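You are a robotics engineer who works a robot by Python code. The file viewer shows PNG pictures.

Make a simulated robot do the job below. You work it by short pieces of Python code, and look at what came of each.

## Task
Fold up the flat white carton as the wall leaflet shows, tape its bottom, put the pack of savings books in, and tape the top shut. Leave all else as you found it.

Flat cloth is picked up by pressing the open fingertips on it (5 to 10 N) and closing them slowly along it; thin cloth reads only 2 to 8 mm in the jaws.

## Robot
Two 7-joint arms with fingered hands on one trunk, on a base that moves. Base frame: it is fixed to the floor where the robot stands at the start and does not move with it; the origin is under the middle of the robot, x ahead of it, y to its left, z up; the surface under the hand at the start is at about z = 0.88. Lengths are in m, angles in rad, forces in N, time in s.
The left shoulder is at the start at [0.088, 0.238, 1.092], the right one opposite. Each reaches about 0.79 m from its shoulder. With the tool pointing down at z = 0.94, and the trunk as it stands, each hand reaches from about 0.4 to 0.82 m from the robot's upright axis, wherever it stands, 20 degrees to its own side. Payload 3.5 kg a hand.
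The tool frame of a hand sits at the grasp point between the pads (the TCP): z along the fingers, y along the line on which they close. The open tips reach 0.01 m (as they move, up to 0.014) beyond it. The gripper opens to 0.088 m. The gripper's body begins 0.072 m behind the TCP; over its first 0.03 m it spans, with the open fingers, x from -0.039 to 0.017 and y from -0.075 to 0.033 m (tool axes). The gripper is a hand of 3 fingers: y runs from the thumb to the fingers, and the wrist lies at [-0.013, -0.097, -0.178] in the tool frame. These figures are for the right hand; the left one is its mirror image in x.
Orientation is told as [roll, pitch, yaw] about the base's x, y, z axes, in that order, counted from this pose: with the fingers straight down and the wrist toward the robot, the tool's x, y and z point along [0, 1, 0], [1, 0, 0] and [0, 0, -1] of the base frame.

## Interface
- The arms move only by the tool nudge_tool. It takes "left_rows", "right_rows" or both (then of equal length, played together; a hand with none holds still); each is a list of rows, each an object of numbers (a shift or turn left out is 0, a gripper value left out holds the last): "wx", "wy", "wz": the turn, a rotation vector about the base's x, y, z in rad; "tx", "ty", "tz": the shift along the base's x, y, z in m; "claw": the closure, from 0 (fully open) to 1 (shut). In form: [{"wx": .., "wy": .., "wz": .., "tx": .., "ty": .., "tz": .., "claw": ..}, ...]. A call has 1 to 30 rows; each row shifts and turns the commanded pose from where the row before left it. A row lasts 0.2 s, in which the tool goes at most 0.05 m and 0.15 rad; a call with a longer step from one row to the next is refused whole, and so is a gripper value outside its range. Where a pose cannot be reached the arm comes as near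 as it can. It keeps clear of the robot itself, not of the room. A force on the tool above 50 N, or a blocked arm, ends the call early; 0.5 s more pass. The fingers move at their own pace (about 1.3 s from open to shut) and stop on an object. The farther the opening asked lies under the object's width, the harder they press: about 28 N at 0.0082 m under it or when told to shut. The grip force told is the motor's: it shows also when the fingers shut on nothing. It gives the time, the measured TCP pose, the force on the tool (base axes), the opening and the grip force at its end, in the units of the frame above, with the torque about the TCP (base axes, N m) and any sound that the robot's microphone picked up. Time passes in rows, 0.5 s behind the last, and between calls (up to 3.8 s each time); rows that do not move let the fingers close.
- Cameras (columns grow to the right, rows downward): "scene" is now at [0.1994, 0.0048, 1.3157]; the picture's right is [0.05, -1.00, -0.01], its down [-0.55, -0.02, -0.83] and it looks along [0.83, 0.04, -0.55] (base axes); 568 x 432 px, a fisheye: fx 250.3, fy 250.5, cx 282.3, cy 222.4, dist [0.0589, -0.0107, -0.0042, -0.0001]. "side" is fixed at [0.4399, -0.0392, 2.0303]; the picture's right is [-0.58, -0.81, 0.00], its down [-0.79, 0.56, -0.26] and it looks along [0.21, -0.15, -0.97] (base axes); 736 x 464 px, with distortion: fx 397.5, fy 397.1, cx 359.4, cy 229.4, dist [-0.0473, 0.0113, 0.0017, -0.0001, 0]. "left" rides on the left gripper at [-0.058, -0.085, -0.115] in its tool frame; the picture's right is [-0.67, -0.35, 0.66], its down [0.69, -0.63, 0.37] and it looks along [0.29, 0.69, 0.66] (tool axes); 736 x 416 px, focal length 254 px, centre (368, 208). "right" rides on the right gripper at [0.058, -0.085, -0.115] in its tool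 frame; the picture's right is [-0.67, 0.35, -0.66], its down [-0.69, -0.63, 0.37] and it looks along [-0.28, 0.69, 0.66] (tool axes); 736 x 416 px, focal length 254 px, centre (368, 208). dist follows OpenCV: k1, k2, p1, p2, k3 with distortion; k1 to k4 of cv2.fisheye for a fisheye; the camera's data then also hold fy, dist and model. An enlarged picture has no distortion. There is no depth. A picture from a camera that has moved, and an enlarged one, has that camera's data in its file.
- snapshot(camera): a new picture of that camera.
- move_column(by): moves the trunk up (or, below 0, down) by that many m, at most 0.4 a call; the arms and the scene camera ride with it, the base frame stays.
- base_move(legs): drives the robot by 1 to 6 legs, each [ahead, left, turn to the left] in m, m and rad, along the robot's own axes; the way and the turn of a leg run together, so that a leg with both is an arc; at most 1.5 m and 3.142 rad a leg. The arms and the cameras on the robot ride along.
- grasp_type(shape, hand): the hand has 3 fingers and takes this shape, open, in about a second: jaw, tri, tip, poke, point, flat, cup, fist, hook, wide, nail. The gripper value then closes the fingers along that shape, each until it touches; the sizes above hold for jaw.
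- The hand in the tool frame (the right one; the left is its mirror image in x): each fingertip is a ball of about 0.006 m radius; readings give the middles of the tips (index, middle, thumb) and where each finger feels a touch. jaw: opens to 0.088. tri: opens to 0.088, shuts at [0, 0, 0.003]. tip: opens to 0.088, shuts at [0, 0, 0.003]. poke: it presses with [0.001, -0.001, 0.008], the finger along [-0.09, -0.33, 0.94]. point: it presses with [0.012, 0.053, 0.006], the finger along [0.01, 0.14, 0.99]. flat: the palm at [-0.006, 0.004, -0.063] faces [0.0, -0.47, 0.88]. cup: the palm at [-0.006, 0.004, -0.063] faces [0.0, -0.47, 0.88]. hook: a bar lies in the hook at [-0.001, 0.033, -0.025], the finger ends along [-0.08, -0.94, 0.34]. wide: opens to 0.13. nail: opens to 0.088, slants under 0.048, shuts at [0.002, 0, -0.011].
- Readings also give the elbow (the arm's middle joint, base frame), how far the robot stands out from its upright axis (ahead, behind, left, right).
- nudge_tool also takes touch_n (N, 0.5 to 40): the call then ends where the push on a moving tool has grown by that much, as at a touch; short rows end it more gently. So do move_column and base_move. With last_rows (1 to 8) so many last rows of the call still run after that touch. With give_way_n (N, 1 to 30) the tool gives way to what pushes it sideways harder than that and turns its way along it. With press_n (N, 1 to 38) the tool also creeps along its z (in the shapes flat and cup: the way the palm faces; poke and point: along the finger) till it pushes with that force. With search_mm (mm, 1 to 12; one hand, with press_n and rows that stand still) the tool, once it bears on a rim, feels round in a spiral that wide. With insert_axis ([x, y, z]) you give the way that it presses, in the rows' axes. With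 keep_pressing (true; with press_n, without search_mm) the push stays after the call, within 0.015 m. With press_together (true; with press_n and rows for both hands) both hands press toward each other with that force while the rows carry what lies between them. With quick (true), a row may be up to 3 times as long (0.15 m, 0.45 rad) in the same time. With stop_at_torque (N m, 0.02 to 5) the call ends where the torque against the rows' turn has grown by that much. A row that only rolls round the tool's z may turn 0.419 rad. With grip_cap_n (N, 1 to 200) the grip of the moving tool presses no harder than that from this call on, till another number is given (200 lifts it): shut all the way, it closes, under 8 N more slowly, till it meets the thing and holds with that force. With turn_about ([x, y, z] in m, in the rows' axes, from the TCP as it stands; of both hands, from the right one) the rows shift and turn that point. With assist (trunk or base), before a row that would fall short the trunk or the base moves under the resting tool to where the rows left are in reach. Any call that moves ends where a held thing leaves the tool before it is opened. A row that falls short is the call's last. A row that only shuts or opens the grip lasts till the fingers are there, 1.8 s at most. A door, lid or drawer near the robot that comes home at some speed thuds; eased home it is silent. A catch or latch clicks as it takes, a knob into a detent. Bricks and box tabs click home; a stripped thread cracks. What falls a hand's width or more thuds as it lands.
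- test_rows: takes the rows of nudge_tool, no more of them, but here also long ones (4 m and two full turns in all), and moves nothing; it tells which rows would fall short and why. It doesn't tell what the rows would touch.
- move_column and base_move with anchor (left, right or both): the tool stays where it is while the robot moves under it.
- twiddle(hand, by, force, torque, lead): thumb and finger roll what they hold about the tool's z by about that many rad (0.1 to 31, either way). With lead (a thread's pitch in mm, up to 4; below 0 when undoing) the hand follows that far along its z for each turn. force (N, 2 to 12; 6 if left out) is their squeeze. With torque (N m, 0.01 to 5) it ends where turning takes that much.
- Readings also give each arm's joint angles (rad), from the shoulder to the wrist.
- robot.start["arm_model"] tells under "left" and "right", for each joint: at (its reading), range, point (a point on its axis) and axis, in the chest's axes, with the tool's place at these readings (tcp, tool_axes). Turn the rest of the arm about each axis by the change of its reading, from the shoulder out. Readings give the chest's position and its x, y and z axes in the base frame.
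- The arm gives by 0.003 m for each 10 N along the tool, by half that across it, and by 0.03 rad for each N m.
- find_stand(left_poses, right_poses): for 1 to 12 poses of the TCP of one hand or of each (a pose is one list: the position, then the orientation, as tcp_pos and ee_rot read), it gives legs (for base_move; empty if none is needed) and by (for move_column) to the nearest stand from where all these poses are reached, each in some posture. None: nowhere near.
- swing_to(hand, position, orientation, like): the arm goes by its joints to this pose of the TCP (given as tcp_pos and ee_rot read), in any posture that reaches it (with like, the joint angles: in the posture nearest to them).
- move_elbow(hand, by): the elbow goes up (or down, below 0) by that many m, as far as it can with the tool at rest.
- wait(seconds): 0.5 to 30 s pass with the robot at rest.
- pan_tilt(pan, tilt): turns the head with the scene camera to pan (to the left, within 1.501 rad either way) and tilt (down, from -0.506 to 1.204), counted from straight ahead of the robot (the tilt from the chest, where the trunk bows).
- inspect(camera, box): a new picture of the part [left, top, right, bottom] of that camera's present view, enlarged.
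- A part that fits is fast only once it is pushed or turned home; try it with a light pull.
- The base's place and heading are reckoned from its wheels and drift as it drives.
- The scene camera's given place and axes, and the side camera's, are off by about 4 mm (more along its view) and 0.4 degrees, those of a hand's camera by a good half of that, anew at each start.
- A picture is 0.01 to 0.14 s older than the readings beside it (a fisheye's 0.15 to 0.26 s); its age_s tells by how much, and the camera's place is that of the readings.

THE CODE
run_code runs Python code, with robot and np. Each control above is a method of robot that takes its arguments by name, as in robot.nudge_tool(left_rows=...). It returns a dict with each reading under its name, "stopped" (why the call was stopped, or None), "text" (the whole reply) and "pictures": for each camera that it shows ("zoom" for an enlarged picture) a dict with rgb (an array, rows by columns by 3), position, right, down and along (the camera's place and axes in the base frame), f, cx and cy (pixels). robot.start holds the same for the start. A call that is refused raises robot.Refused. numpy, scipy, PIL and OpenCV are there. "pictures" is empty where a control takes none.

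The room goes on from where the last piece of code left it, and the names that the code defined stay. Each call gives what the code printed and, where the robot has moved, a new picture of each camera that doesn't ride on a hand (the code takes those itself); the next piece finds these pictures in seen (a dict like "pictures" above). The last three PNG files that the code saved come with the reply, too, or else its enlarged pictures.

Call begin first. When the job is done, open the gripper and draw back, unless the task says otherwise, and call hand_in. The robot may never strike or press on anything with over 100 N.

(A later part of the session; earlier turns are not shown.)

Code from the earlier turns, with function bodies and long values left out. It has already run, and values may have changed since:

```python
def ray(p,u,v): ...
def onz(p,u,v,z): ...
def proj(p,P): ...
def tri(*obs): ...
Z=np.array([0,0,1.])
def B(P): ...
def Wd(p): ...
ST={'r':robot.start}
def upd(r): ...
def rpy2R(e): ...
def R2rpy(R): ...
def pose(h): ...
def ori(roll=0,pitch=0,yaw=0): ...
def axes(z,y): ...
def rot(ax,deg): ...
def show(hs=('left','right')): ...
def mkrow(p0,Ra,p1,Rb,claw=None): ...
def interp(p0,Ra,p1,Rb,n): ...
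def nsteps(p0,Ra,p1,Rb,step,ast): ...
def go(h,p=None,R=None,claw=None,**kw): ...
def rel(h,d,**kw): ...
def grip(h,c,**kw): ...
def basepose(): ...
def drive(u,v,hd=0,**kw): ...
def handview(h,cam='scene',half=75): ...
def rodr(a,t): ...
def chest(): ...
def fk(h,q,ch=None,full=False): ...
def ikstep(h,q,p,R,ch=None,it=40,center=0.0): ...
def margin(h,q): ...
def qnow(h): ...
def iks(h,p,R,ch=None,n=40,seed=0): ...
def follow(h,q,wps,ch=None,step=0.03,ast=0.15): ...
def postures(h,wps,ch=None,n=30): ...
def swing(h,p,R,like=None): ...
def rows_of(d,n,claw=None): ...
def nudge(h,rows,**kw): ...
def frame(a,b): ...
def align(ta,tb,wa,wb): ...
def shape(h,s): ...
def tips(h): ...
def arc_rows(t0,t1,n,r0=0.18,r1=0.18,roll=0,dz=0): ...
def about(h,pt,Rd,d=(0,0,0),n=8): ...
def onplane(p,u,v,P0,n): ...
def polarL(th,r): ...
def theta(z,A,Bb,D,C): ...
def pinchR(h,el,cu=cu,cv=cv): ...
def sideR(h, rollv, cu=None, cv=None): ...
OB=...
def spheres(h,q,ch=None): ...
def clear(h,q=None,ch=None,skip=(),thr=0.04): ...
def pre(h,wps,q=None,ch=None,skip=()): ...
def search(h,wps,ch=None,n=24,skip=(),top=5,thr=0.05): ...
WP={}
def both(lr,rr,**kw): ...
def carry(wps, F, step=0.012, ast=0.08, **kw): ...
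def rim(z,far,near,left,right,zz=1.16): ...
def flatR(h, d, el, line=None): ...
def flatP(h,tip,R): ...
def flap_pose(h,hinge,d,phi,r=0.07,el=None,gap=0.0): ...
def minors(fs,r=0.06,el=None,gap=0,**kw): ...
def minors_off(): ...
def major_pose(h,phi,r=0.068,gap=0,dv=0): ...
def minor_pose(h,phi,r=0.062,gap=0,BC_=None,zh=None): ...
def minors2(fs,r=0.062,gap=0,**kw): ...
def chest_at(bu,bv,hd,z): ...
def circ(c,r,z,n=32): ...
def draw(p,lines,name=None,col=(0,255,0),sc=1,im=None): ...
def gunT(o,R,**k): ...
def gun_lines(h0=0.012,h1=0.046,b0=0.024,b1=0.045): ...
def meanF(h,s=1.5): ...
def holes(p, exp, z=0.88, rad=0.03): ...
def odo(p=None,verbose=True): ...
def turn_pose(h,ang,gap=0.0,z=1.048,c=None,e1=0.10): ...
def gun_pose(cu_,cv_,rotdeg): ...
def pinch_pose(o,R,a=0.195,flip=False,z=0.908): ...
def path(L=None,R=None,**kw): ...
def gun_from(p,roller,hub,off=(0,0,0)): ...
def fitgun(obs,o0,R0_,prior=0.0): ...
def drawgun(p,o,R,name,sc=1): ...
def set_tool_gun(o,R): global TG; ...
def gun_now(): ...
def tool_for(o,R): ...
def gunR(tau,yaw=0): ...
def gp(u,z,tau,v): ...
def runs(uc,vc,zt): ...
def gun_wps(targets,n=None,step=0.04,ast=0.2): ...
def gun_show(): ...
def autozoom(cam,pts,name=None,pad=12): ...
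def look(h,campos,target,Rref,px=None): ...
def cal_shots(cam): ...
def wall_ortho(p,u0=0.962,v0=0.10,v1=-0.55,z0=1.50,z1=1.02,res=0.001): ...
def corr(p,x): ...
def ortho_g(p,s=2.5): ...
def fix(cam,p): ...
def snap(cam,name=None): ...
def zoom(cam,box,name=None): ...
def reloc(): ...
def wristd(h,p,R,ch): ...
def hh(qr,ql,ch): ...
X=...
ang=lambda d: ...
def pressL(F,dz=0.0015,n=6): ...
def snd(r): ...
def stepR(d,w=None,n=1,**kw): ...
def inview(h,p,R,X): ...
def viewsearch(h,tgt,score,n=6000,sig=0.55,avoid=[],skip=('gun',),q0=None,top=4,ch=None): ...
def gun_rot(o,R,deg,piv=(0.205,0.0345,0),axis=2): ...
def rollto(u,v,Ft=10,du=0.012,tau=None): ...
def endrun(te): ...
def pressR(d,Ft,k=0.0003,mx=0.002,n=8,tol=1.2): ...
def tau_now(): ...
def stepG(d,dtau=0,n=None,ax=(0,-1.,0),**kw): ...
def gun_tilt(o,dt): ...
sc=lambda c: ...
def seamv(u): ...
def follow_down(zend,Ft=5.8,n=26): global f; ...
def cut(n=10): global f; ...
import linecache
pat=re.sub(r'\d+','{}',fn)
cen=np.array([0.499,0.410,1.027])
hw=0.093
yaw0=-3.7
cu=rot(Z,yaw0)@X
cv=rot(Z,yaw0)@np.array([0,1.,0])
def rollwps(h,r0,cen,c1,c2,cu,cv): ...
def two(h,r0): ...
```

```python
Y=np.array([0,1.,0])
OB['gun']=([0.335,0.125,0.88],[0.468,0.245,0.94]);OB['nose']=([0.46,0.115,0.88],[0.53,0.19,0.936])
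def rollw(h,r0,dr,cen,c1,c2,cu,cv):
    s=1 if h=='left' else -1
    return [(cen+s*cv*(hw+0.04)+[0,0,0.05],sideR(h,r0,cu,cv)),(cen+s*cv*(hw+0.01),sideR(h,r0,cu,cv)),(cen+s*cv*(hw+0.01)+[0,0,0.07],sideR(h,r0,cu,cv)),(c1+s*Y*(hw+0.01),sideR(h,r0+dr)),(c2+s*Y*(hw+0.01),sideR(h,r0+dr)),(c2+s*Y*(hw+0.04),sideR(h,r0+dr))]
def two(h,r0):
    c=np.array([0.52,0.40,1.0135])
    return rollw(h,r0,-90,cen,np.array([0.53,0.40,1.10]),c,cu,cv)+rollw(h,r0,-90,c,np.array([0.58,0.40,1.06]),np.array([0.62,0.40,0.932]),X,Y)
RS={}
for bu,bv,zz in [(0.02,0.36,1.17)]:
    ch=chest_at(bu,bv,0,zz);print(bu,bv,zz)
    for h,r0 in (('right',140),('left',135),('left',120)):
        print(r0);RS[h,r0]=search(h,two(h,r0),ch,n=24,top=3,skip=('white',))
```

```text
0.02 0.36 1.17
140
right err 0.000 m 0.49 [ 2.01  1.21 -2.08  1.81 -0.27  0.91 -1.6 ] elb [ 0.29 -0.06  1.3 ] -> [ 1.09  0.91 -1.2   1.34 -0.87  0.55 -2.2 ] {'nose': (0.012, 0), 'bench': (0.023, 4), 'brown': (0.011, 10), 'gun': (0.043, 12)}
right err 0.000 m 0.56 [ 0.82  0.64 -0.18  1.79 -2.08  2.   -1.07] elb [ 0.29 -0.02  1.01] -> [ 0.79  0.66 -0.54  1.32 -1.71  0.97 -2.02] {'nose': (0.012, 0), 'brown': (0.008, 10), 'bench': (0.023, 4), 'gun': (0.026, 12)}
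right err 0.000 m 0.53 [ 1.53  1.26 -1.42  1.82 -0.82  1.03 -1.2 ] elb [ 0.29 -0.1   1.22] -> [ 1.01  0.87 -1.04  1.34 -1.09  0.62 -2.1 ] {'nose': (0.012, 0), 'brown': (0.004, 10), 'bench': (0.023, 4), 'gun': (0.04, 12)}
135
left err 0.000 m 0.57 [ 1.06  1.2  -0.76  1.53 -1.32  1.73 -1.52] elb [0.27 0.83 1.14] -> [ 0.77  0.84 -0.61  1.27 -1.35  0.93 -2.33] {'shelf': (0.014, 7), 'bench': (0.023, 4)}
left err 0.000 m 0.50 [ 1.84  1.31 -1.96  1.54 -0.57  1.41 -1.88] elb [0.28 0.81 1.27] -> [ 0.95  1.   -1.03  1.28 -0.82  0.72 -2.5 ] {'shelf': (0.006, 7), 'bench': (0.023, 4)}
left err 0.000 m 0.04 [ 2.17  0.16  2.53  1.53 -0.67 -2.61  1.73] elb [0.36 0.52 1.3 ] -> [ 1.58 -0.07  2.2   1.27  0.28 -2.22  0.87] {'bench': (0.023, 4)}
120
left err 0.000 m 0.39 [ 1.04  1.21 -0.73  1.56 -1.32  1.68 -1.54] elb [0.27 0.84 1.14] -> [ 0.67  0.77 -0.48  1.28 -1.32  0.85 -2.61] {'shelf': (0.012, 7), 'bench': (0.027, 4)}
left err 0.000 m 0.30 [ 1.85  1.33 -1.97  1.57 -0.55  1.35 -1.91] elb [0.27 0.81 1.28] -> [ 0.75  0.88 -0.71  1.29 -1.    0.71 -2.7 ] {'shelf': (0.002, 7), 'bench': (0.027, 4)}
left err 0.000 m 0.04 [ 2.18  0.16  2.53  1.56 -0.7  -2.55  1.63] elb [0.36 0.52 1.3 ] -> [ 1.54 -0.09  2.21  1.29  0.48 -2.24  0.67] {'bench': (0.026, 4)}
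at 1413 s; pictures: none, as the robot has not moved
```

```python
def two(h,r0,vv=0.40):
    c=np.array([0.59,vv,1.0135])
    return rollw(h,r0,-90,cen,np.array([0.58,vv,1.11]),c,cu,cv)+rollw(h,r0,-90,c,np.array([0.62,vv,1.06]),np.array([0.64,vv+0.01,0.936]),X,Y)
for bu,bv,zz in [(0.04,0.35,1.17),(0.05,0.36,1.22),(0.07,0.37,1.2)]:
    ch=chest_at(bu,bv,0,zz);print(bu,bv,zz)
    for h,r0,q0 in (('right',145,[2.01,1.21,-2.08,1.81,-0.27,0.91,-1.6]),('left',135,[1.06,1.2,-0.76,1.53,-1.32,1.73,-1.52]),('left',135,[1.84,1.31,-1.96,1.54,-0.57,1.41,-1.88])):
        w=two(h,r0);q=np.array(q0)
        for i in range(30): q,e=ikstep(h,q,*w[0],ch,center=0.0)
        pre(h,w,q=q,ch=ch,skip=('white',))
```

```text
0.04 0.35 1.17
right err 0.000 margin 0.50 q [ 1.18  0.89 -1.3   1.33 -0.84  0.55 -2.09] {'bench': (0.026, 4), 'brown': (0.023, 10), 'nose': (0.032, 0)}
left err 0.000 margin 0.62 q [ 0.76  0.87 -0.59  1.24 -1.33  0.98 -2.38] {'bench': (0.027, 4)}
left err 0.000 margin 0.46 q [ 0.94  1.02 -1.    1.25 -0.82  0.78 -2.54] {'bench': (0.027, 4)}
0.05 0.36 1.22
right err 0.000 margin 0.51 q [ 1.02  0.77 -1.22  1.15 -0.84  0.64 -2.28] {'bench': (0.026, 4), 'nose': (0.032, 0), 'brown': (0.037, 10)}
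left err 0.000 margin 0.46 q [ 0.71  0.74 -0.61  1.07 -1.32  0.99 -2.54] {'bench': (0.027, 4)}
left err 0.000 margin 0.35 q [ 0.83  0.85 -0.94  1.08 -0.9   0.84 -2.65] {'bench': (0.027, 4)}
0.07 0.37 1.2
right err 0.000 margin 0.48 q [ 1.04  0.91 -1.25  1.37 -0.85  0.54 -2.16] {'bench': (0.026, 4), 'nose': (0.032, 0), 'brown': (0.029, 10)}
left err 0.000 margin 0.62 q [ 0.66  0.84 -0.62  1.31 -1.34  0.89 -2.36] {'shelf': (0.036, 7), 'bench': (0.027, 4)}
left err 0.000 margin 0.49 q [ 0.82  0.98 -0.98  1.32 -0.87  0.69 -2.51] {'bench': (0.027, 4)}
at 1413 s; pictures: none, as the robot has not moved
```

```python
r=path(L=[([0.42,0.55,1.28],None)],R=[([0.34,0.05,1.24],None)],quiet=True)
r=upd(robot.move_column(by=float(1.2-chest()[0][2])));print(chest()[0])
swing('left',np.array([0.38,0.54,1.30]),sideR('left',135,cu,cv),[1.3,1.2,-0.8,1.5,-1.3,1.7,-1.5])
swing('right',np.array([0.38,0.16,1.30]),sideR('right',145,cu,cv),[2.1,1.21,-2.0,1.8,-0.27,0.91,-1.6])
print(clear('left'),clear('right'))
```

```text
[-0.1206  0.3101  1.2008]
left p [0.3808 0.5399 1.299 ] rpy [ 90.1  75.  176.5] F [-1.3  0.2 -0.6] M [ 0.02 -0.02  0.05] w 0.0524 g 0.1 elb [0.14 0.76 1.28]
  >> stops so far: 4, the hardest at 53 N
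  q [ 1.58  1.24 -0.95  1.13 -1.38  2.26 -1.71] None
right p [0.3791 0.16   1.2999] rpy [-89.8  72.8 176.6] F [-0.6 -0.1  0.3] M [ 0.    0.   -0.03] w 0.0827 g 0.0 elb [ 0.11 -0.12  1.37]
  >> stops so far: 4, the hardest at 53 N
  q [ 2.12  1.29 -1.83  1.38 -0.64  1.64 -1.48] None
{} {}
at 1424 s; pictures: scene, side
```

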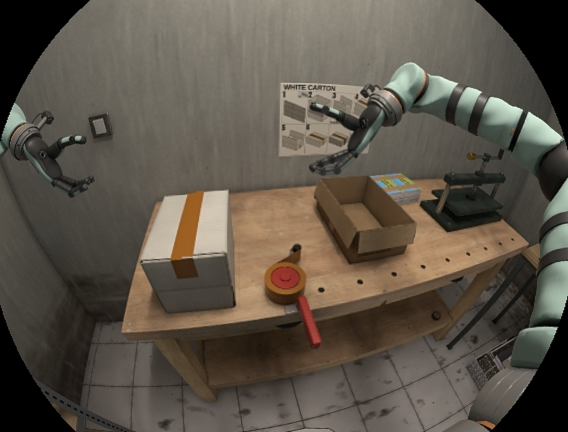

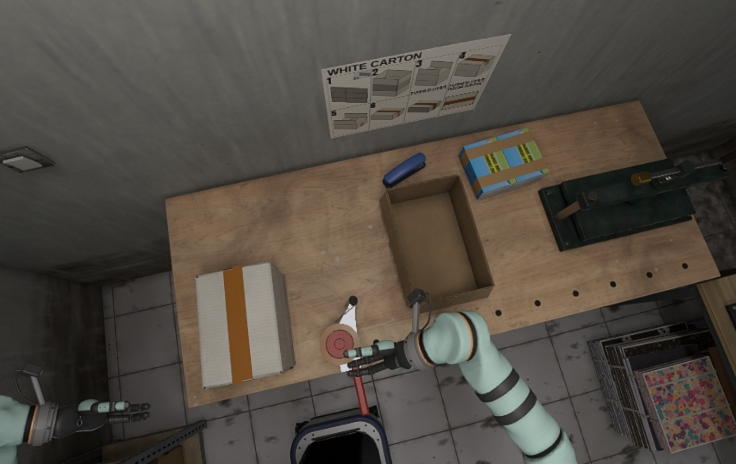

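```python
r=drive(-0.12,0.36,0);r=drive(0.04,0.36,0)
r=upd(robot.pan_tilt(pan=0.05,tilt=0.75));reloc()
r=upd(robot.nudge_tool(left_rows=[dict(claw=0.3)],right_rows=[dict(claw=0.3)]))
zs=autozoom('scene',[[0.36,0.31,0.88],[0.36,0.52,0.88],[0.64,0.30,1.08],[0.64,0.52,1.08],[0.36,0.52,1.08],[0.36,0.31,1.08]],'f_scene.png')
for h,r0 in (('right',145),('left',135)):
    WP[h]=two(h,r0);pre(h,WP[h],skip=('white',))
path(L=WP['left'][:6],R=WP['right'][:6],step=0.06,ast=0.25,test=True);print(chest()[0])
```

```text
base [-0.1198  0.3623  0.005 ] None
base [0.0448 0.3572 0.003 ] None
reloc [2, 3, 4] shift at work place [0.0015 0.0002] deg -0.14 max res 0.3 mm
right err 0.000 margin 0.66 q [ 1.06  0.81 -1.19  1.2  -0.93  0.64 -2.18] {'bench': (0.026, 4), 'nose': (0.032, 0), 'brown': (0.029, 10)}
left err 0.000 margin 0.52 q [ 0.77  0.81 -0.68  1.13 -1.24  0.95 -2.48] {'bench': (0.027, 4)}
every row is in reach
left fingertips at the last pose, as now bent (base frame): [[0.774, 0.254, 0.99], [0.765, 0.258, 0.98], [0.722, 0.276, 1.039]]
right fingertips at the last pose, as now bent (base frame): [[0.672, 0.016, 0.985], [0.661, 0.019, 0.977], [0.629, 0.032, 1.043]]
[0.0426 0.36   1.1983]
at 1431 s; pictures: scene, side, f_scene.png
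```

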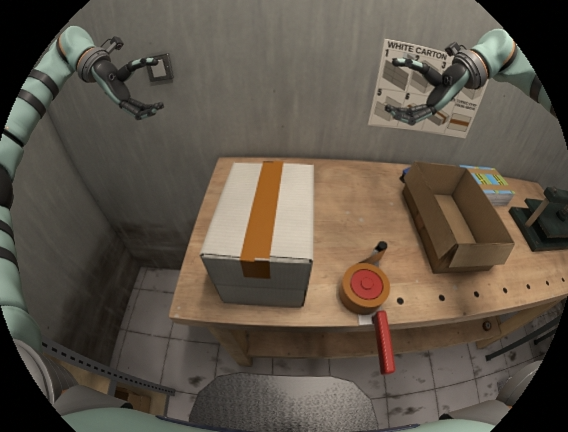

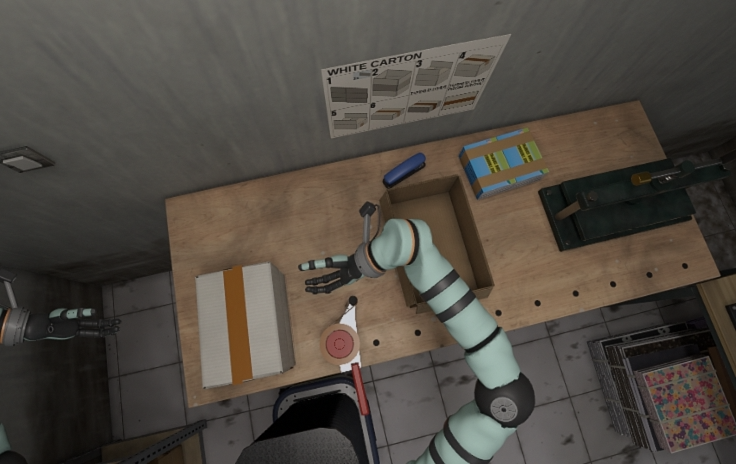

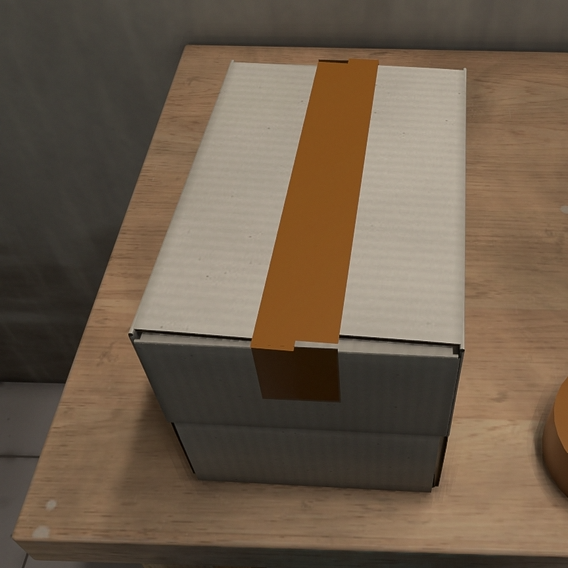

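```python
c4=np.array([B(onz(zs,*uv,1.073)) for uv in [(130,331),(464,349),(466,68),(233,61)]]);print(c4.round(3),c4.mean(0))
cen=np.r_[c4.mean(0)[:2],1.025];yaw0=(ang(c4[3]-c4[0])+ang(c4[2]-c4[1]))/2;print(yaw0)
cu=rot(Z,yaw0)@X;cv=rot(Z,yaw0)@Y
R0s={'left':135,'right':145}
def sq_pose(h,c,gap,dz=0,cu=X,cv=Y,r=None):
    s=1 if h=='left' else -1;return c+s*cv*(hw+0.01+gap)+[0,0,dz],sideR(h,R0s[h] if r is None else r,cu,cv)
r=path(L=[sq_pose('left',cen,0.035,0.1,cu,cv),sq_pose('left',cen,0.015,0,cu,cv)],R=[sq_pose('right',cen,0.035,0.1,cu,cv),sq_pose('right',cen,0.015,0,cu,cv)],step=0.02,quiet=True)
r=path(L=[sq_pose('left',cen,0.001,0,cu,cv)],R=[sq_pose('right',cen,0.001,0,cu,cv)],step=0.004,touch_n=3,quiet=True)
def squeeze(F,n=8):
    pl,pr=pose('left')[0],pose('right')[0]
    r=upd(robot.nudge_tool(left_rows=[{}]*n,right_rows=[{}]*n,turn_about=[float(x) for x in Wd((pl-pr)/2)],press_n=F,press_together=True));print(r['stopped']);show();return r
r=squeeze(6)
```

```text
[[0.378 0.507 1.073]
 [0.375 0.323 1.073]
 [0.633 0.312 1.073]
 [0.633 0.495 1.073]] [0.5049 0.4093 1.073 ]
-2.5863265552669383
None
left p [0.5116 0.5127 1.0265] rpy [ 87.7  75.3 175. ] F [0.9 6.2 1.1] M [ 0.18 -0.01 -0.06] w 0.06 g 0.1 elb [0.28 0.83 1.15]
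right p [0.5    0.3068 1.0236] rpy [-89.   72.5 178.5] F [-1.7 -6.7 -0.2] M [-0.23  0.08  0.17] w 0.0605 g 0.1 elb [ 0.34 -0.06  1.26]
  >> left_mean force: [2.27, 5.28, -0.04] | left_touch: [-, [0.0073, 0.0374, 0.0105], [-0.0026, -0.0421, 0.0095]] | right_mean force: [-2.86, -4.75, 0.03] | right_touch: [-, [-0.0091, 0.0375, 0.0099], -] | left joints allow a turn about the tool's z of: [1.745, -5.411] | right joints allow a turn about the tool's z of: [5.411, -5.061] | stops so far: 4, the hardest at 53 N
at 1438 s; pictures: scene, side
```

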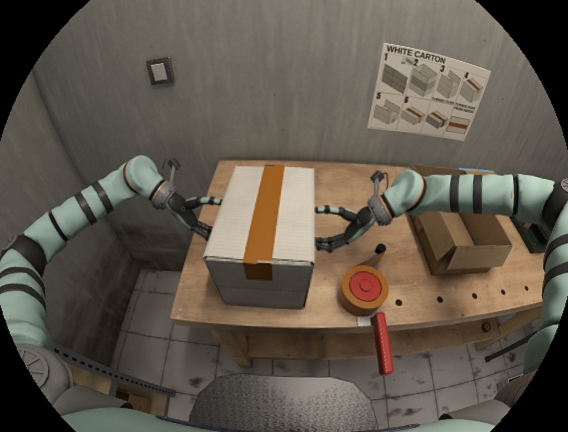

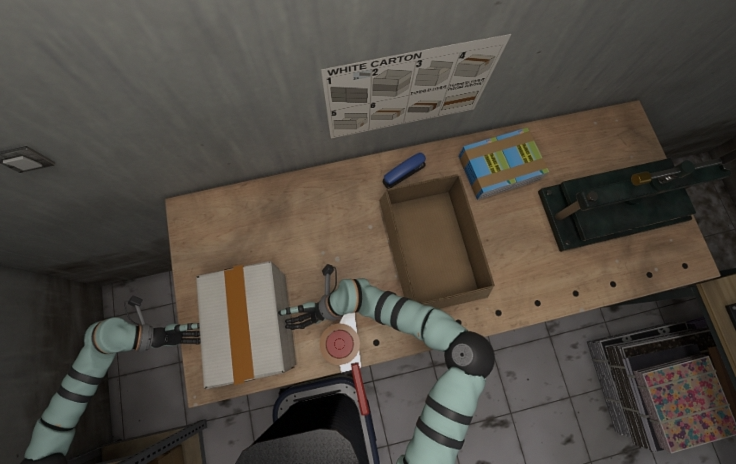

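```python
r=carry([([0.52,0.405,1.105],np.eye(3))],6)
if not r['stopped']:
    r=carry([([0.58,0.40,1.11],rot(Z,-yaw0)@rot(cv,-90))],6)
print(clear('right',skip=('white',)),clear('left',skip=('white',)))
```

```text
left p [0.5259 0.5075 1.1056] rpy [ 87.1  75.3 174.4] F [-0.   5.3 -0.9] M [ 0.2   0.01 -0.1 ] w 0.0599 g 0.0 elb [0.29 0.82 1.19]
right p [0.5161 0.3017 1.103 ] rpy [-89.2  72.4 178.4] F [-0.8 -6.   0.6] M [-0.16 -0.01  0.11] w 0.0602 g 0.0 elb [ 0.33 -0.06  1.3 ]
  >> left_touch: [-, [0.0079, 0.0363, 0.0097], -] | right_touch: [-, [-0.0062, 0.0363, 0.01], -] | left joints allow a turn about the tool's z of: [1.92, -5.236] | right joints allow a turn about the tool's z of: [5.236, -5.236] | stops so far: 4, the hardest at 53 N
left p [0.5794 0.5027 1.113 ] rpy [-89.7  15.    0.7] F [-0.9  5.9  0.2] M [0.11 0.03 0.19] w 0.0592 g 0.1 elb [0.24 0.83 1.09]
right p [0.5802 0.2962 1.1112] rpy [89.6 17.5 -0.7] F [-0.4 -4.8  0. ] M [-0.12  0.06 -0.13] w 0.061 g 0.0 elb [ 0.31 -0.09  1.21]
  >> left_touch: [-, [0.0076, 0.0373, 0.0103], -] | right_touch: [-, [-0.0084, 0.0375, 0.0098], -] | left joints allow a turn about the tool's z of: [0.349, -2.618] | right joints allow a turn about the tool's z of: [6.283, -0.175] | stops so far: 4, the hardest at 53 N
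{} {}
at 1445 s; pictures: scene, side
```

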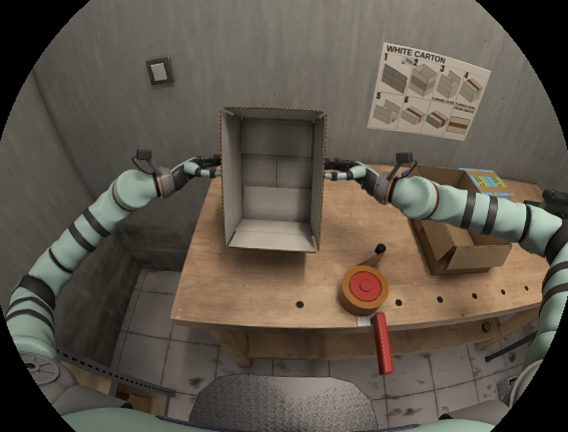

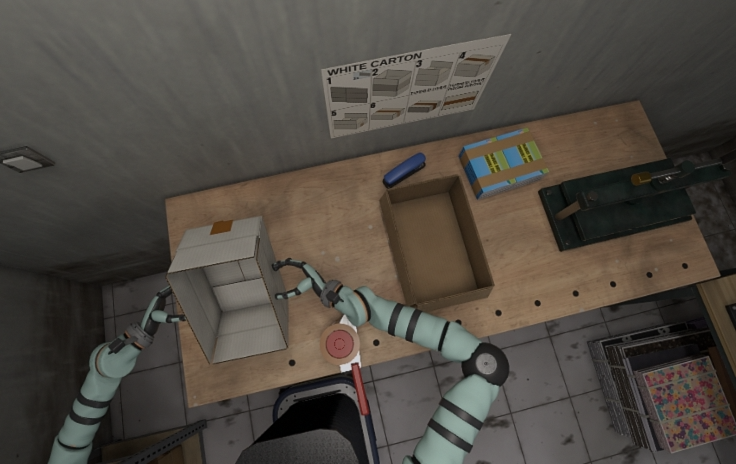

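```python
zs=zoom('scene',[190,90,360,270],'f_scene.png')
zd=zoom('side',[150,200,310,375],'f_side.png')
print(meanF('left',1),meanF('right',1))
```

```text
[-0.0628  5.2957 -0.54  ] [-0.3058 -5.9235 -0.79  ]
at 1447 s; pictures: scene, side, f_scene.png, f_side.png
```

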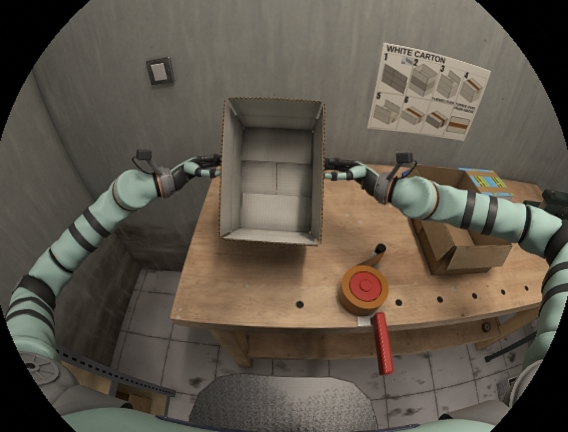

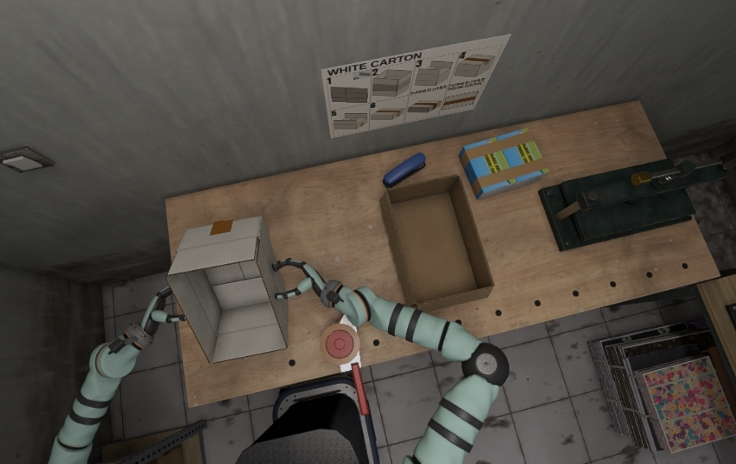

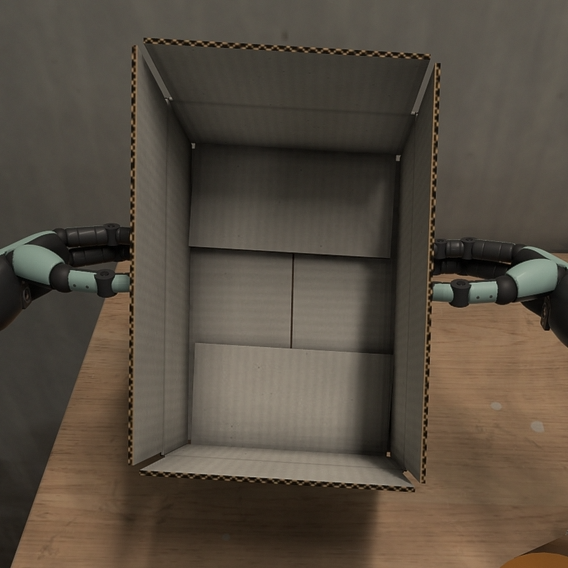

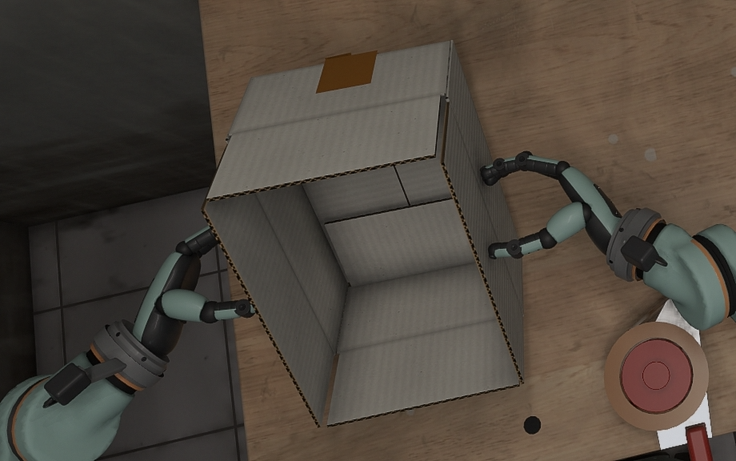

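```python
Q={}
for k,(a,b) in {'TL':((136,45),(204,206)),'TR':((438,63),(442,163)),'BL':((130,464),(319,427)),'BR':((424,483),(523,383))}.items():
    Xx,e=tri((zs,*a),(zd,*b));Q[k]=B(Xx);print(k,Q[k].round(3),e)
e1=(Q['TL']+Q['TR']-Q['BL']-Q['BR'])/2;print(e1,np.linalg.norm(e1),'tilt of long axis from vertical',np.degrees(np.arctan2(e1[0],e1[2])))
e1/=np.linalg.norm(e1);e2=(Q['TL']+Q['BL']-Q['TR']-Q['BR'])/2;print(e2);e2/=np.linalg.norm(e2);nm=np.cross(e1,e2);print('mouth normal',nm)
mc=sum(Q.values())/4
def tipw(h): p,R=pose(h);return [p+R@np.array(t) for t in ST['r'][h+'_fingertips']]
for h in ('left','right'):
    for t in tipw(h): print(h,t.round(3),'along',round((t-mc)@e1,3),'below rim',round(-(t-mc)@nm,3),'side',round((t-mc)@e2,3))
```

```text
TL [0.608 0.489 1.247] [0.0007, 0.0007]
TR [0.604 0.307 1.242] [0.0006, 0.0006]
BL [0.431 0.488 1.064] [0.0005, 0.0005]
BR [0.43  0.303 1.059] [0.0012, 0.0012]
[0.1757 0.0021 0.183 ] 0.25369562792572736 tilt of long axis from vertical 43.84083264602314
[0.0028 0.183  0.0049]
mouth normal [-0.7207 -0.0076  0.6922]
left [0.617 0.501 1.107] along 0.036 below rim 0.103 side 0.104
left [0.612 0.5   1.094] along 0.023 below rim 0.11 side 0.103
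left [0.544 0.501 1.122] along -0.004 below rim 0.041 side 0.104
right [0.617 0.3   1.105] along 0.033 below rim 0.104 side -0.097
right [0.613 0.299 1.09 ] along 0.019 below rim 0.111 side -0.098
right [0.545 0.299 1.123] along -0.005 below rim 0.039 side -0.098
at 1447 s; pictures: none, as the robot has not moved
```

```python
piv=(tipw('left')[1]+tipw('right')[1])/2;mid=(pose('left')[0]+pose('right')[0])/2;dm=mid-piv
edge=mc-e1*0.1325-nm*0.196;print(piv,edge,piv-edge)
rr=piv-edge;rr[1]=0;ue=0.50;E=np.array([ue,0.405,0.881])
tilt=np.degrees(np.arctan2(-nm[0],nm[2]));print(tilt)
arc=[E+rot(Y,a)@rr+dm for a in np.linspace(0,tilt,9)]
print(np.array(arc).round(3))
for h in ('left','right'):
    p,R=pose(h);pre(h,[(a+p-mid,R) for a in [arc[0]+[0,0,0.02]]+arc],skip=('white',))
```

```text
[0.6126 0.3996 1.092 ] [0.568 0.397 0.922] [0.0446 0.0027 0.1699]
46.15549299512077
[[0.512 0.405 1.071]
 [0.529 0.405 1.066]
 [0.545 0.405 1.059]
 [0.56  0.405 1.05 ]
 [0.575 0.405 1.04 ]
 [0.588 0.405 1.029]
 [0.6   0.405 1.016]
 [0.611 0.405 1.002]
 [0.621 0.405 0.987]]
left err 0.000 margin 0.22 q [ 0.55  0.67 -0.38  1.4  -1.34  0.73 -2.78] {'shelf': (0.014, 7)}
right err 0.000 margin 0.38 q [ 1.22  0.9  -1.58  1.47 -1.83 -0.39 -1.03] {'gun': (0.032, 0), 'nose': (0.016, 0)}
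at 1447 s; pictures: none, as the robot has not moved
```

```python
ue=0.51;E=np.array([ue,0.40,0.881])
def arcw(a,hr,dz=0): return E+rot(Y,a)@rr+rot(Y,hr)@dm+[0,0,dz],rot(Y,hr)
AW=[arcw(0,30,0.02)]+[arcw(a,30+a*0.3) for a in np.linspace(0,tilt,9)]
for h in ('left','right'):
    p,R=pose(h);pre(h,[(m+Rr@(p-mid),Rr@R) for m,Rr in AW],skip=('white',))
```

```text
left err 0.000 margin 0.57 q [ 0.98  0.85 -0.8   1.18 -1.37  1.05 -2.05] {'shelf': (0.017, 7)}
right err 0.000 margin 0.51 q [ 1.33  0.84 -1.44  1.21 -0.75  0.67 -2.03] {}
at 1447 s; pictures: none, as the robot has not moved
```

```python
z3=zoom('side',[60,380,240,464],'f_side.png')
for uv in [(205,422),(207,429)]:
    p=snap('side');print(B(onz(p,*uv,0.0)).round(3))
el=B(ST['r']['left_elbow']);print(el)
draw(z3,[[np.array([0.22,0.92,0]),np.array([0.22,0.92,1.3])]],'f_side.png');
```

```text
[0.179 0.937 0.   ]
[0.146 0.932 0.   ]
[0.2372 0.8314 1.0891]
at 1447 s; pictures: f_side.png
```

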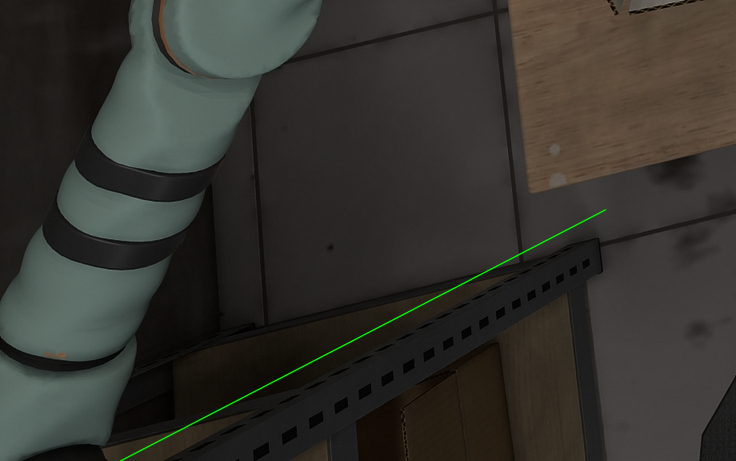

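```python
OB['shelf']=([-1,0.928,0],[0.19,1.4,2])
r=carry(AW[:1],6)
if not r['stopped']:
    R1_=AW[0][1].T
    r=carry([(m,Rr@R1_) for m,Rr in AW[1:6]],6,step=0.006)
zd=zoom('side',[150,200,310,375],'f_side.png')
```

```text
left p [0.5352 0.5023 1.1051] rpy [-89.6  44.9   1. ] F [0.7 6.5 0. ] M [0.21 0.02 0.14] w 0.0596 g 0.1 elb [0.23 0.86 1.14]
right p [0.5368 0.2974 1.1036] rpy [89.6 47.6 -0.5] F [ 0.3 -6.7 -0.1] M [-0.15  0.03 -0.07] w 0.0654 g 0.1 elb [ 0.3  -0.09  1.28]
  >> left_touch: [-, [0.008, 0.0382, 0.0099], -] | right_touch: [-, [-0.0087, 0.0376, 0.0091], [0.0032, -0.0432, 0.0094]] | left joints allow a turn about the tool's z of: [1.047, -6.283] | right joints allow a turn about the tool's z of: [6.283, -4.363] | stops so far: 4, the hardest at 53 N
left p [0.6031 0.5036 1.0559] rpy [-89.6  51.4   0.9] F [-0.4  5.4 -0.6] M [0.18 0.   0.09] w 0.0596 g 0.0 elb [0.27 0.82 1.12]
right p [0.6031 0.2973 1.055 ] rpy [89.3 54.3 -1. ] F [ 0.2 -5.2 -0.6] M [-0.17  0.   -0.11] w 0.0608 g 0.1 elb [ 0.33 -0.06  1.22]
  >> left_touch: [-, [0.0085, 0.0383, 0.0094], -] | right_touch: [-, [-0.0089, 0.0392, 0.0101], -] | left joints allow a turn about the tool's z of: [0.873, -1.571] | right joints allow a turn about the tool's z of: [1.571, -1.047] | stops so far: 4, the hardest at 53 N
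at 1454 s; pictures: scene, side, f_side.png
```

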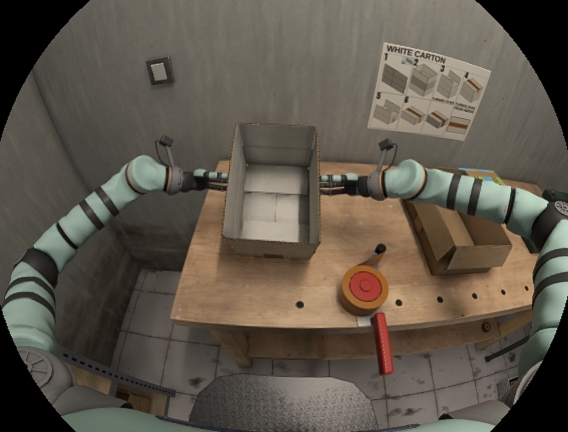

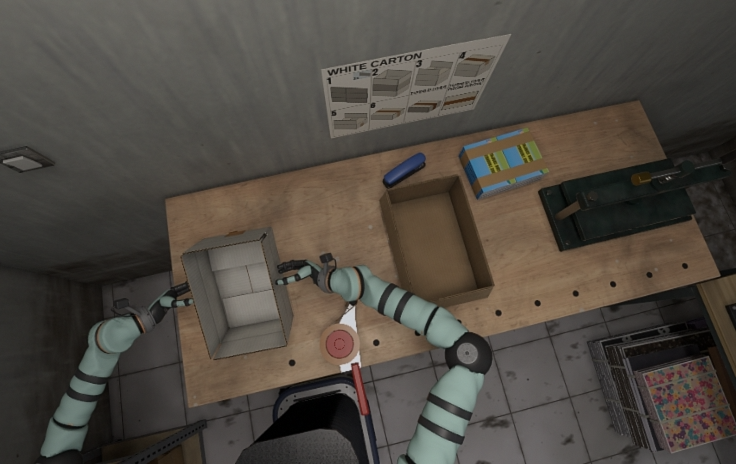

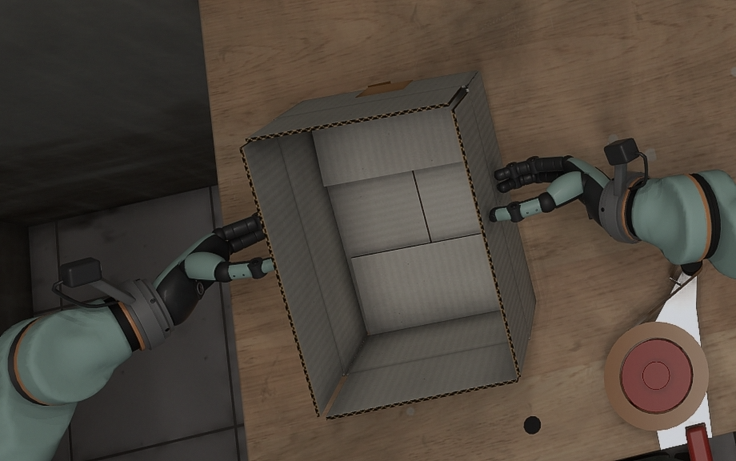

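```python
R1_=AW[5][1].T
r=carry([(m+[0,0,0.001],Rr@R1_) for m,Rr in AW[6:]],6,step=0.005)
print(meanF('left',1),meanF('right',1))
zd=zoom('side',[150,200,310,375],'f_side.png')
zs=zoom('scene',[190,100,360,280],'f_scene.png')
```

```text
left p [0.6551 0.5028 1.0048] rpy [-89.4  58.6   0.8] F [-0.1  7.1 -0.3] M [ 0.21 -0.02  0.08] w 0.059 g 0.0 elb [0.31 0.77 1.1 ]
right p [0.6546 0.2974 1.0034] rpy [88.4 61.1 -1.6] F [ 0.1 -5.9 -0.3] M [-0.24  0.03 -0.06] w 0.06 g 0.1 elb [ 0.36 -0.02  1.18]
  >> left_touch: [-, [0.007, 0.0356, 0.0096], -] | right_touch: [-, [-0.0097, 0.037, 0.0101], -] | left joints allow a turn about the tool's z of: [0.873, -0.698] | right joints allow a turn about the tool's z of: [0.873, -0.873] | stops so far: 4, the hardest at 53 N
[-0.1079  6.7697 -0.53  ] [-0.0428 -6.7453 -0.75  ]
at 1459 s; pictures: scene, side, f_side.png, f_scene.png
```

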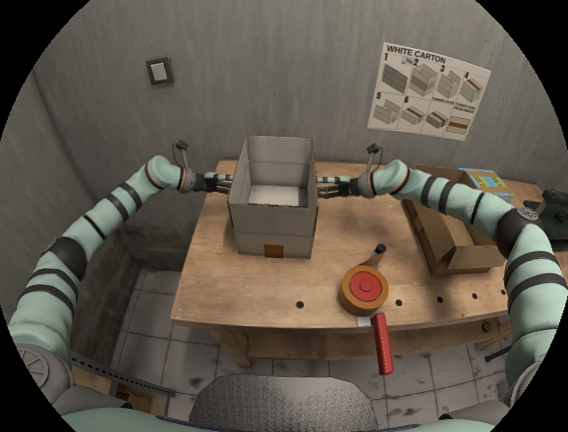

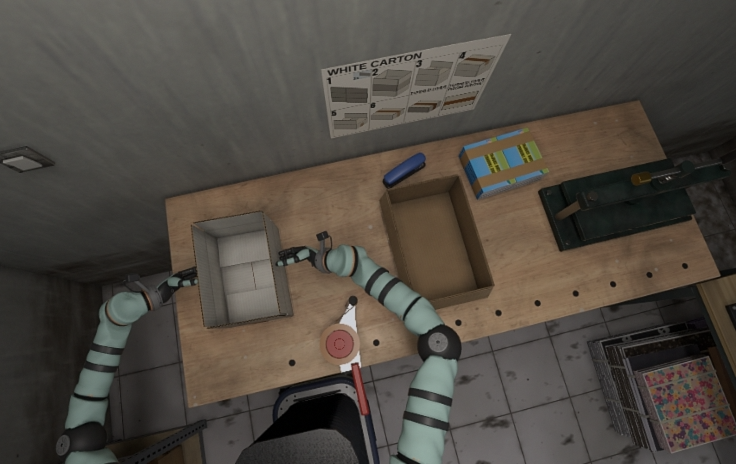

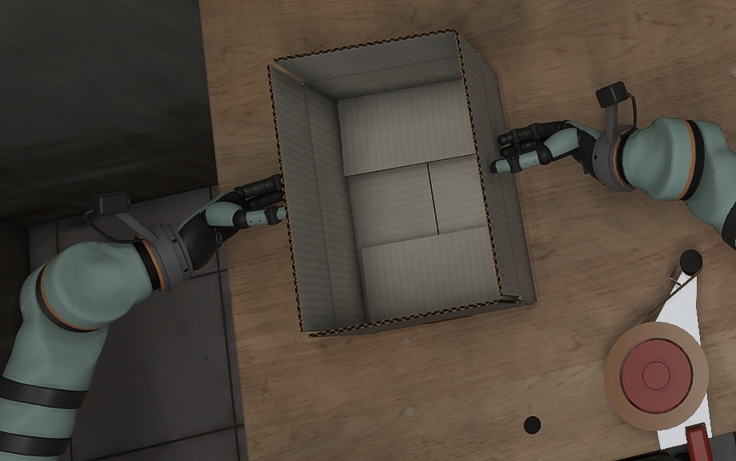

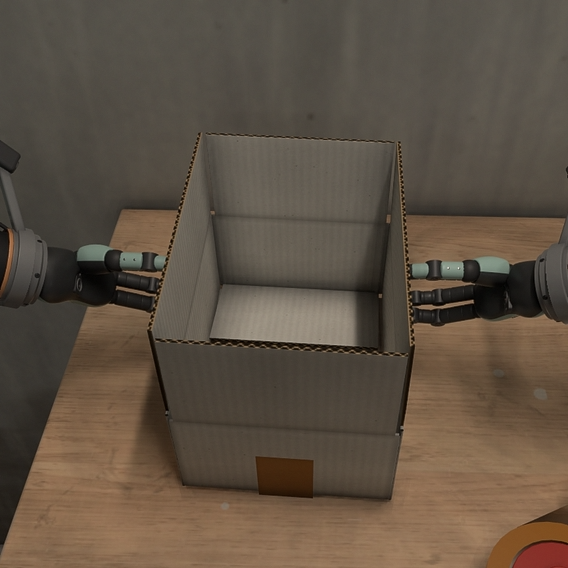

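```python
mid=(pose('left')[0]+pose('right')[0])/2
r=carry([(mid+[-0.02,0,-0.003],np.eye(3)),(mid+[-0.06,0,-0.005],np.eye(3))],6,step=0.006)
print(meanF('left',1),meanF('right',1))
r=both(rows_of([0,0.006,0],4)+rows_of([0,0.02,0],3),rows_of([0,-0.006,0],4)+rows_of([0,-0.02,0],3));print(snd(r))
zd=zoom('side',[150,200,310,375],'f_side.png')
zs=zoom('scene',[185,120,365,300],'f_scene.png')
```

```text
left p [0.5949 0.5026 0.9987] rpy [-89.3  58.5   1.1] F [-0.8  6.2 -1.6] M [ 0.24 -0.02  0.11] w 0.0597 g 0.0 elb [0.28 0.81 1.09]
right p [0.5951 0.2974 0.9987] rpy [88.3 61.1 -1.8] F [-0.6 -6.5  0.3] M [-0.24  0.01 -0.1 ] w 0.0601 g 0.0 elb [ 0.34 -0.06  1.19]
  >> left_touch: [-, [0.0078, 0.0383, 0.01], -] | right_touch: [-, [-0.0077, 0.0372, 0.0097], -] | left joints allow a turn about the tool's z of: [0.873, -1.396] | right joints allow a turn about the tool's z of: [1.396, -1.047] | stops so far: 4, the hardest at 53 N
[ 0.1534  6.2933 -0.75  ] [-0.068  -6.2906 -0.06  ]
left p [0.5937 0.5266 1.0016] rpy [-90.4  58.6  -0.1] F [0.6 0.  1.1] M [ 0.02 -0.    0.01] w 0.0596 g 0.0 elb [0.27 0.82 1.1 ]
right p [0.594  0.2732 0.999 ] rpy [89.3 61.1 -0.6] F [-0.1  0.1  0.7] M [-0.   -0.04  0.02] w 0.0602 g 0.0 elb [ 0.32 -0.07  1.19]
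  >> left joints allow a turn about the tool's z of: [0.873, -1.396] | right joints allow a turn about the tool's z of: [1.396, -1.047] | stops so far: 4, the hardest at 53 N
[]
at 1466 s; pictures: scene, side, f_side.png, f_scene.png
```

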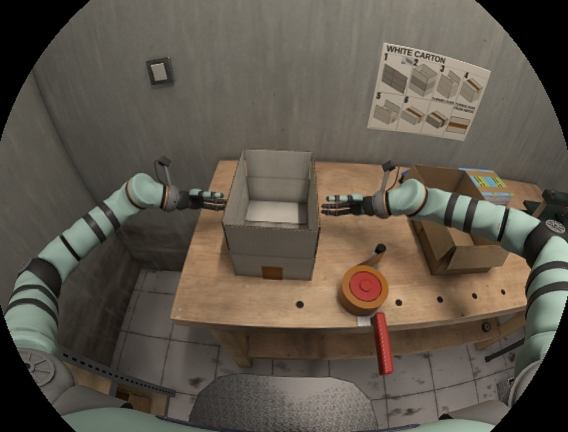

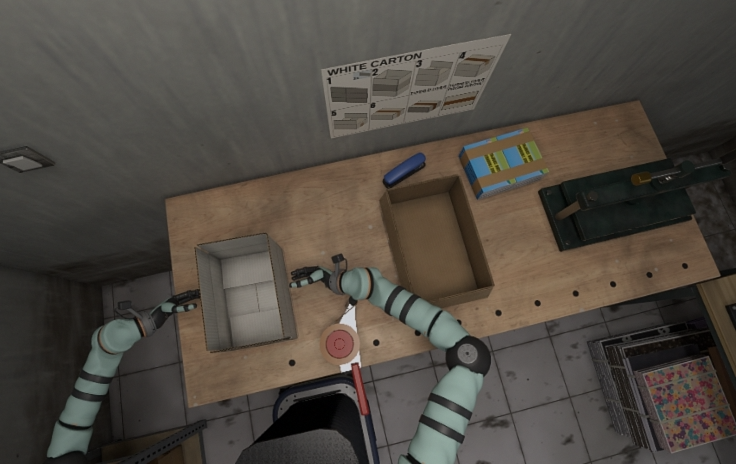

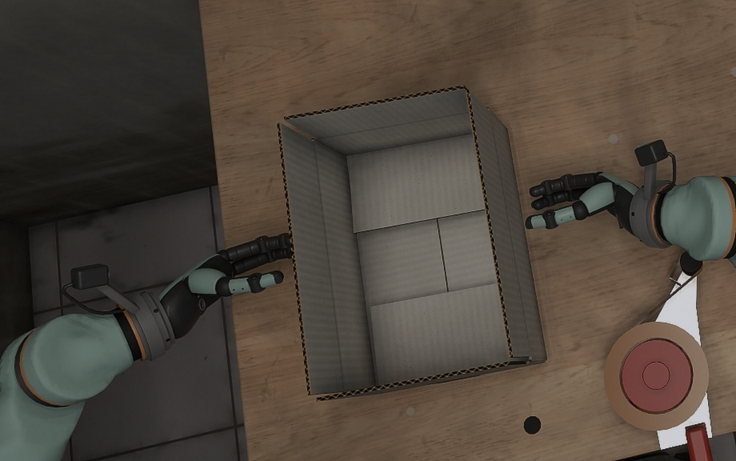

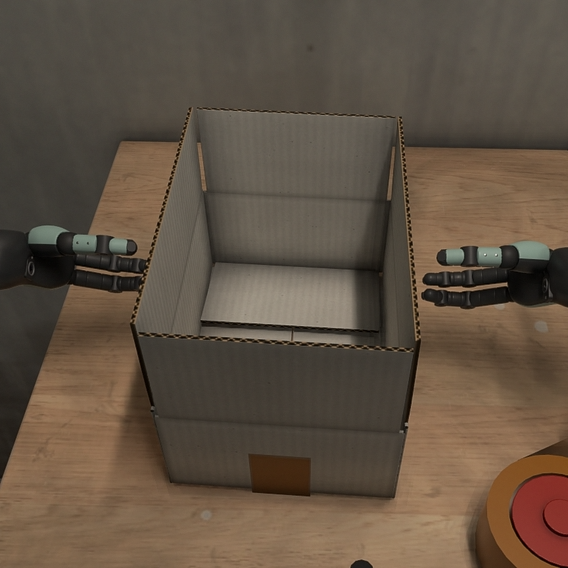

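```python
Q={}
for k,(a,b) in {'FL':((191,108),(279,124)),'FR':((402,117),(469,90)),'NL':((133,322),(309,394)),'NR':((419,336),(511,359))}.items():
    Xx,e=tri((zs,*a),(zd,*b));Q[k]=B(Xx);print(k,Q[k].round(3),e)
for uv in [(172,482),(394,497)]: print('foot',B(onz(zs,*uv,0.882)).round(3))
print(sum(Q.values())/4,ang(Q['FL']-Q['NL']),ang(Q['FR']-Q['NR']))
OB['white']=([0.445,0.305,0.88],[0.715,0.495,1.078])
r=path(L=[([0.57,0.55,1.15],None),([0.54,0.56,1.30],sideR('left',130))],R=[([0.57,0.25,1.15],None),([0.54,0.20,1.30],sideR('right',140))],quiet=True)
r=drive(-0.08,0.36,0);r=drive(-0.08,0.33,0)
swing('left',np.array([0.42,0.58,1.28]),ori(0,0,-40),[1.5,0.9,-0.7,1.5,2.1,-1.6,0.5])
swing('right',np.array([0.44,0.25,1.24]),ori(0,0,20),[1.5,0.9,-0.7,1.5,2.1,-1.5,0.3])
```

```text
FL [0.714 0.491 1.07 ] [0.0009, 0.0009]
FR [0.709 0.308 1.07 ] [0.001, 0.001]
NL [0.461 0.49  1.071] [0.0015, 0.0015]
NR [0.453 0.308 1.077] [0.0006, 0.0006]
foot [0.454 0.488 0.882]
foot [0.449 0.305 0.882]
[0.5842 0.3992 1.0721] 0.3489262136153404 -0.010789892610776113
base [-0.0821  0.3647 -0.001 ] None
base [-0.078   0.3339 -0.    ] None
left p [0.4195 0.5799 1.2796] rpy [ -0.1   0.2 -40. ] F [-0.   1.1 -0.3] M [-0.    0.03 -0.03] w 0.0596 g 0.0 elb [0.16 0.79 1.3 ]
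  >> stops so far: 4, the hardest at 53 N
  q [ 1.63  1.34 -0.8   1.58  2.4  -1.8   0.61] None
right p [0.4407 0.2495 1.2394] rpy [-0.2  0.2 20.1] F [-1.2  0.3  0.2] M [ 0.02 -0.02 -0.01] w 0.0603 g 0.1 elb [ 0.2  -0.04  1.38]
  >> stops so far: 4, the hardest at 53 N
  q [ 2.11  1.03 -1.45  1.68  2.07 -1.43  1.22] None
at 1483 s; pictures: scene, side
```

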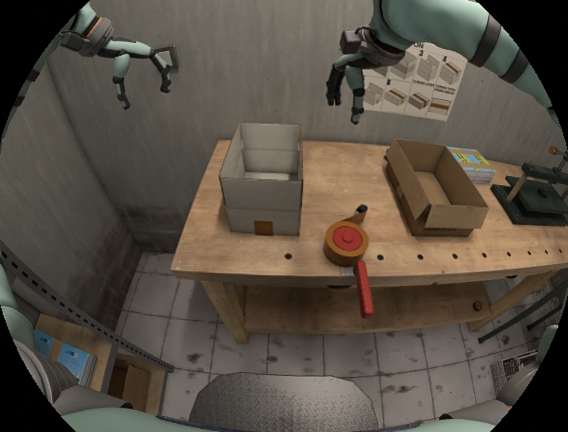

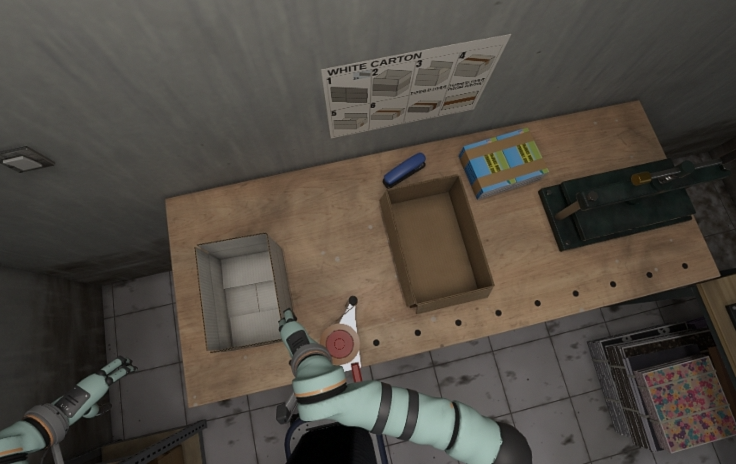

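```python
r=drive(0.0,0.37,0);r=upd(robot.move_column(by=float(1.15-chest()[0][2])));reloc()
c0=np.array([0.584,0.399,1.058]);c1=np.array([0.555,0.40,1.058])
def spin(a): return c0+(c1-c0)*a/90+rot(Z,a)@[-0.131,0,0],ori(0,0,a-1.5)
w=[(spin(0)[0]+[0,0,0.08],spin(0)[1])]+[spin(a) for a in np.linspace(0,90,10)]
pre('right',w,skip=('white',));path(R=w,test=True,step=0.05,ast=0.2);show()
```

```text
base [ 0.0026  0.3647 -0.003 ] None
reloc [0, 2, 3, 4] shift at work place [ 0.0006 -0.001 ] deg -0.12 max res 1.0 mm
right err 0.000 margin 0.41 q [ 1.55  0.87 -1.02  1.31  2.46 -1.57 -0.33] {}
every row is in reach
right fingertips at the last pose, as now bent (base frame): [[0.627, 0.074, 1.054], [0.64, 0.068, 1.053], [0.602, 0.003, 1.055]]
left p [0.4962 0.6182 1.2349] rpy [ -0.1   0.1 -40. ] F [ 0.  -0.3  0.4] M [ 0.03  0.   -0.03] w 0.0596 g 0.0 elb [0.24 0.84 1.26]
right p [0.5178 0.2855 1.1948] rpy [-0.1 -0.1 20.1] F [-0.4 -0.8  0.5] M [ 0.   -0.01 -0.02] w 0.0603 g 0.1 elb [ 0.3  -0.01  1.31]
  >> stops so far: 4, the hardest at 53 N
at 1486 s; pictures: scene, side
```

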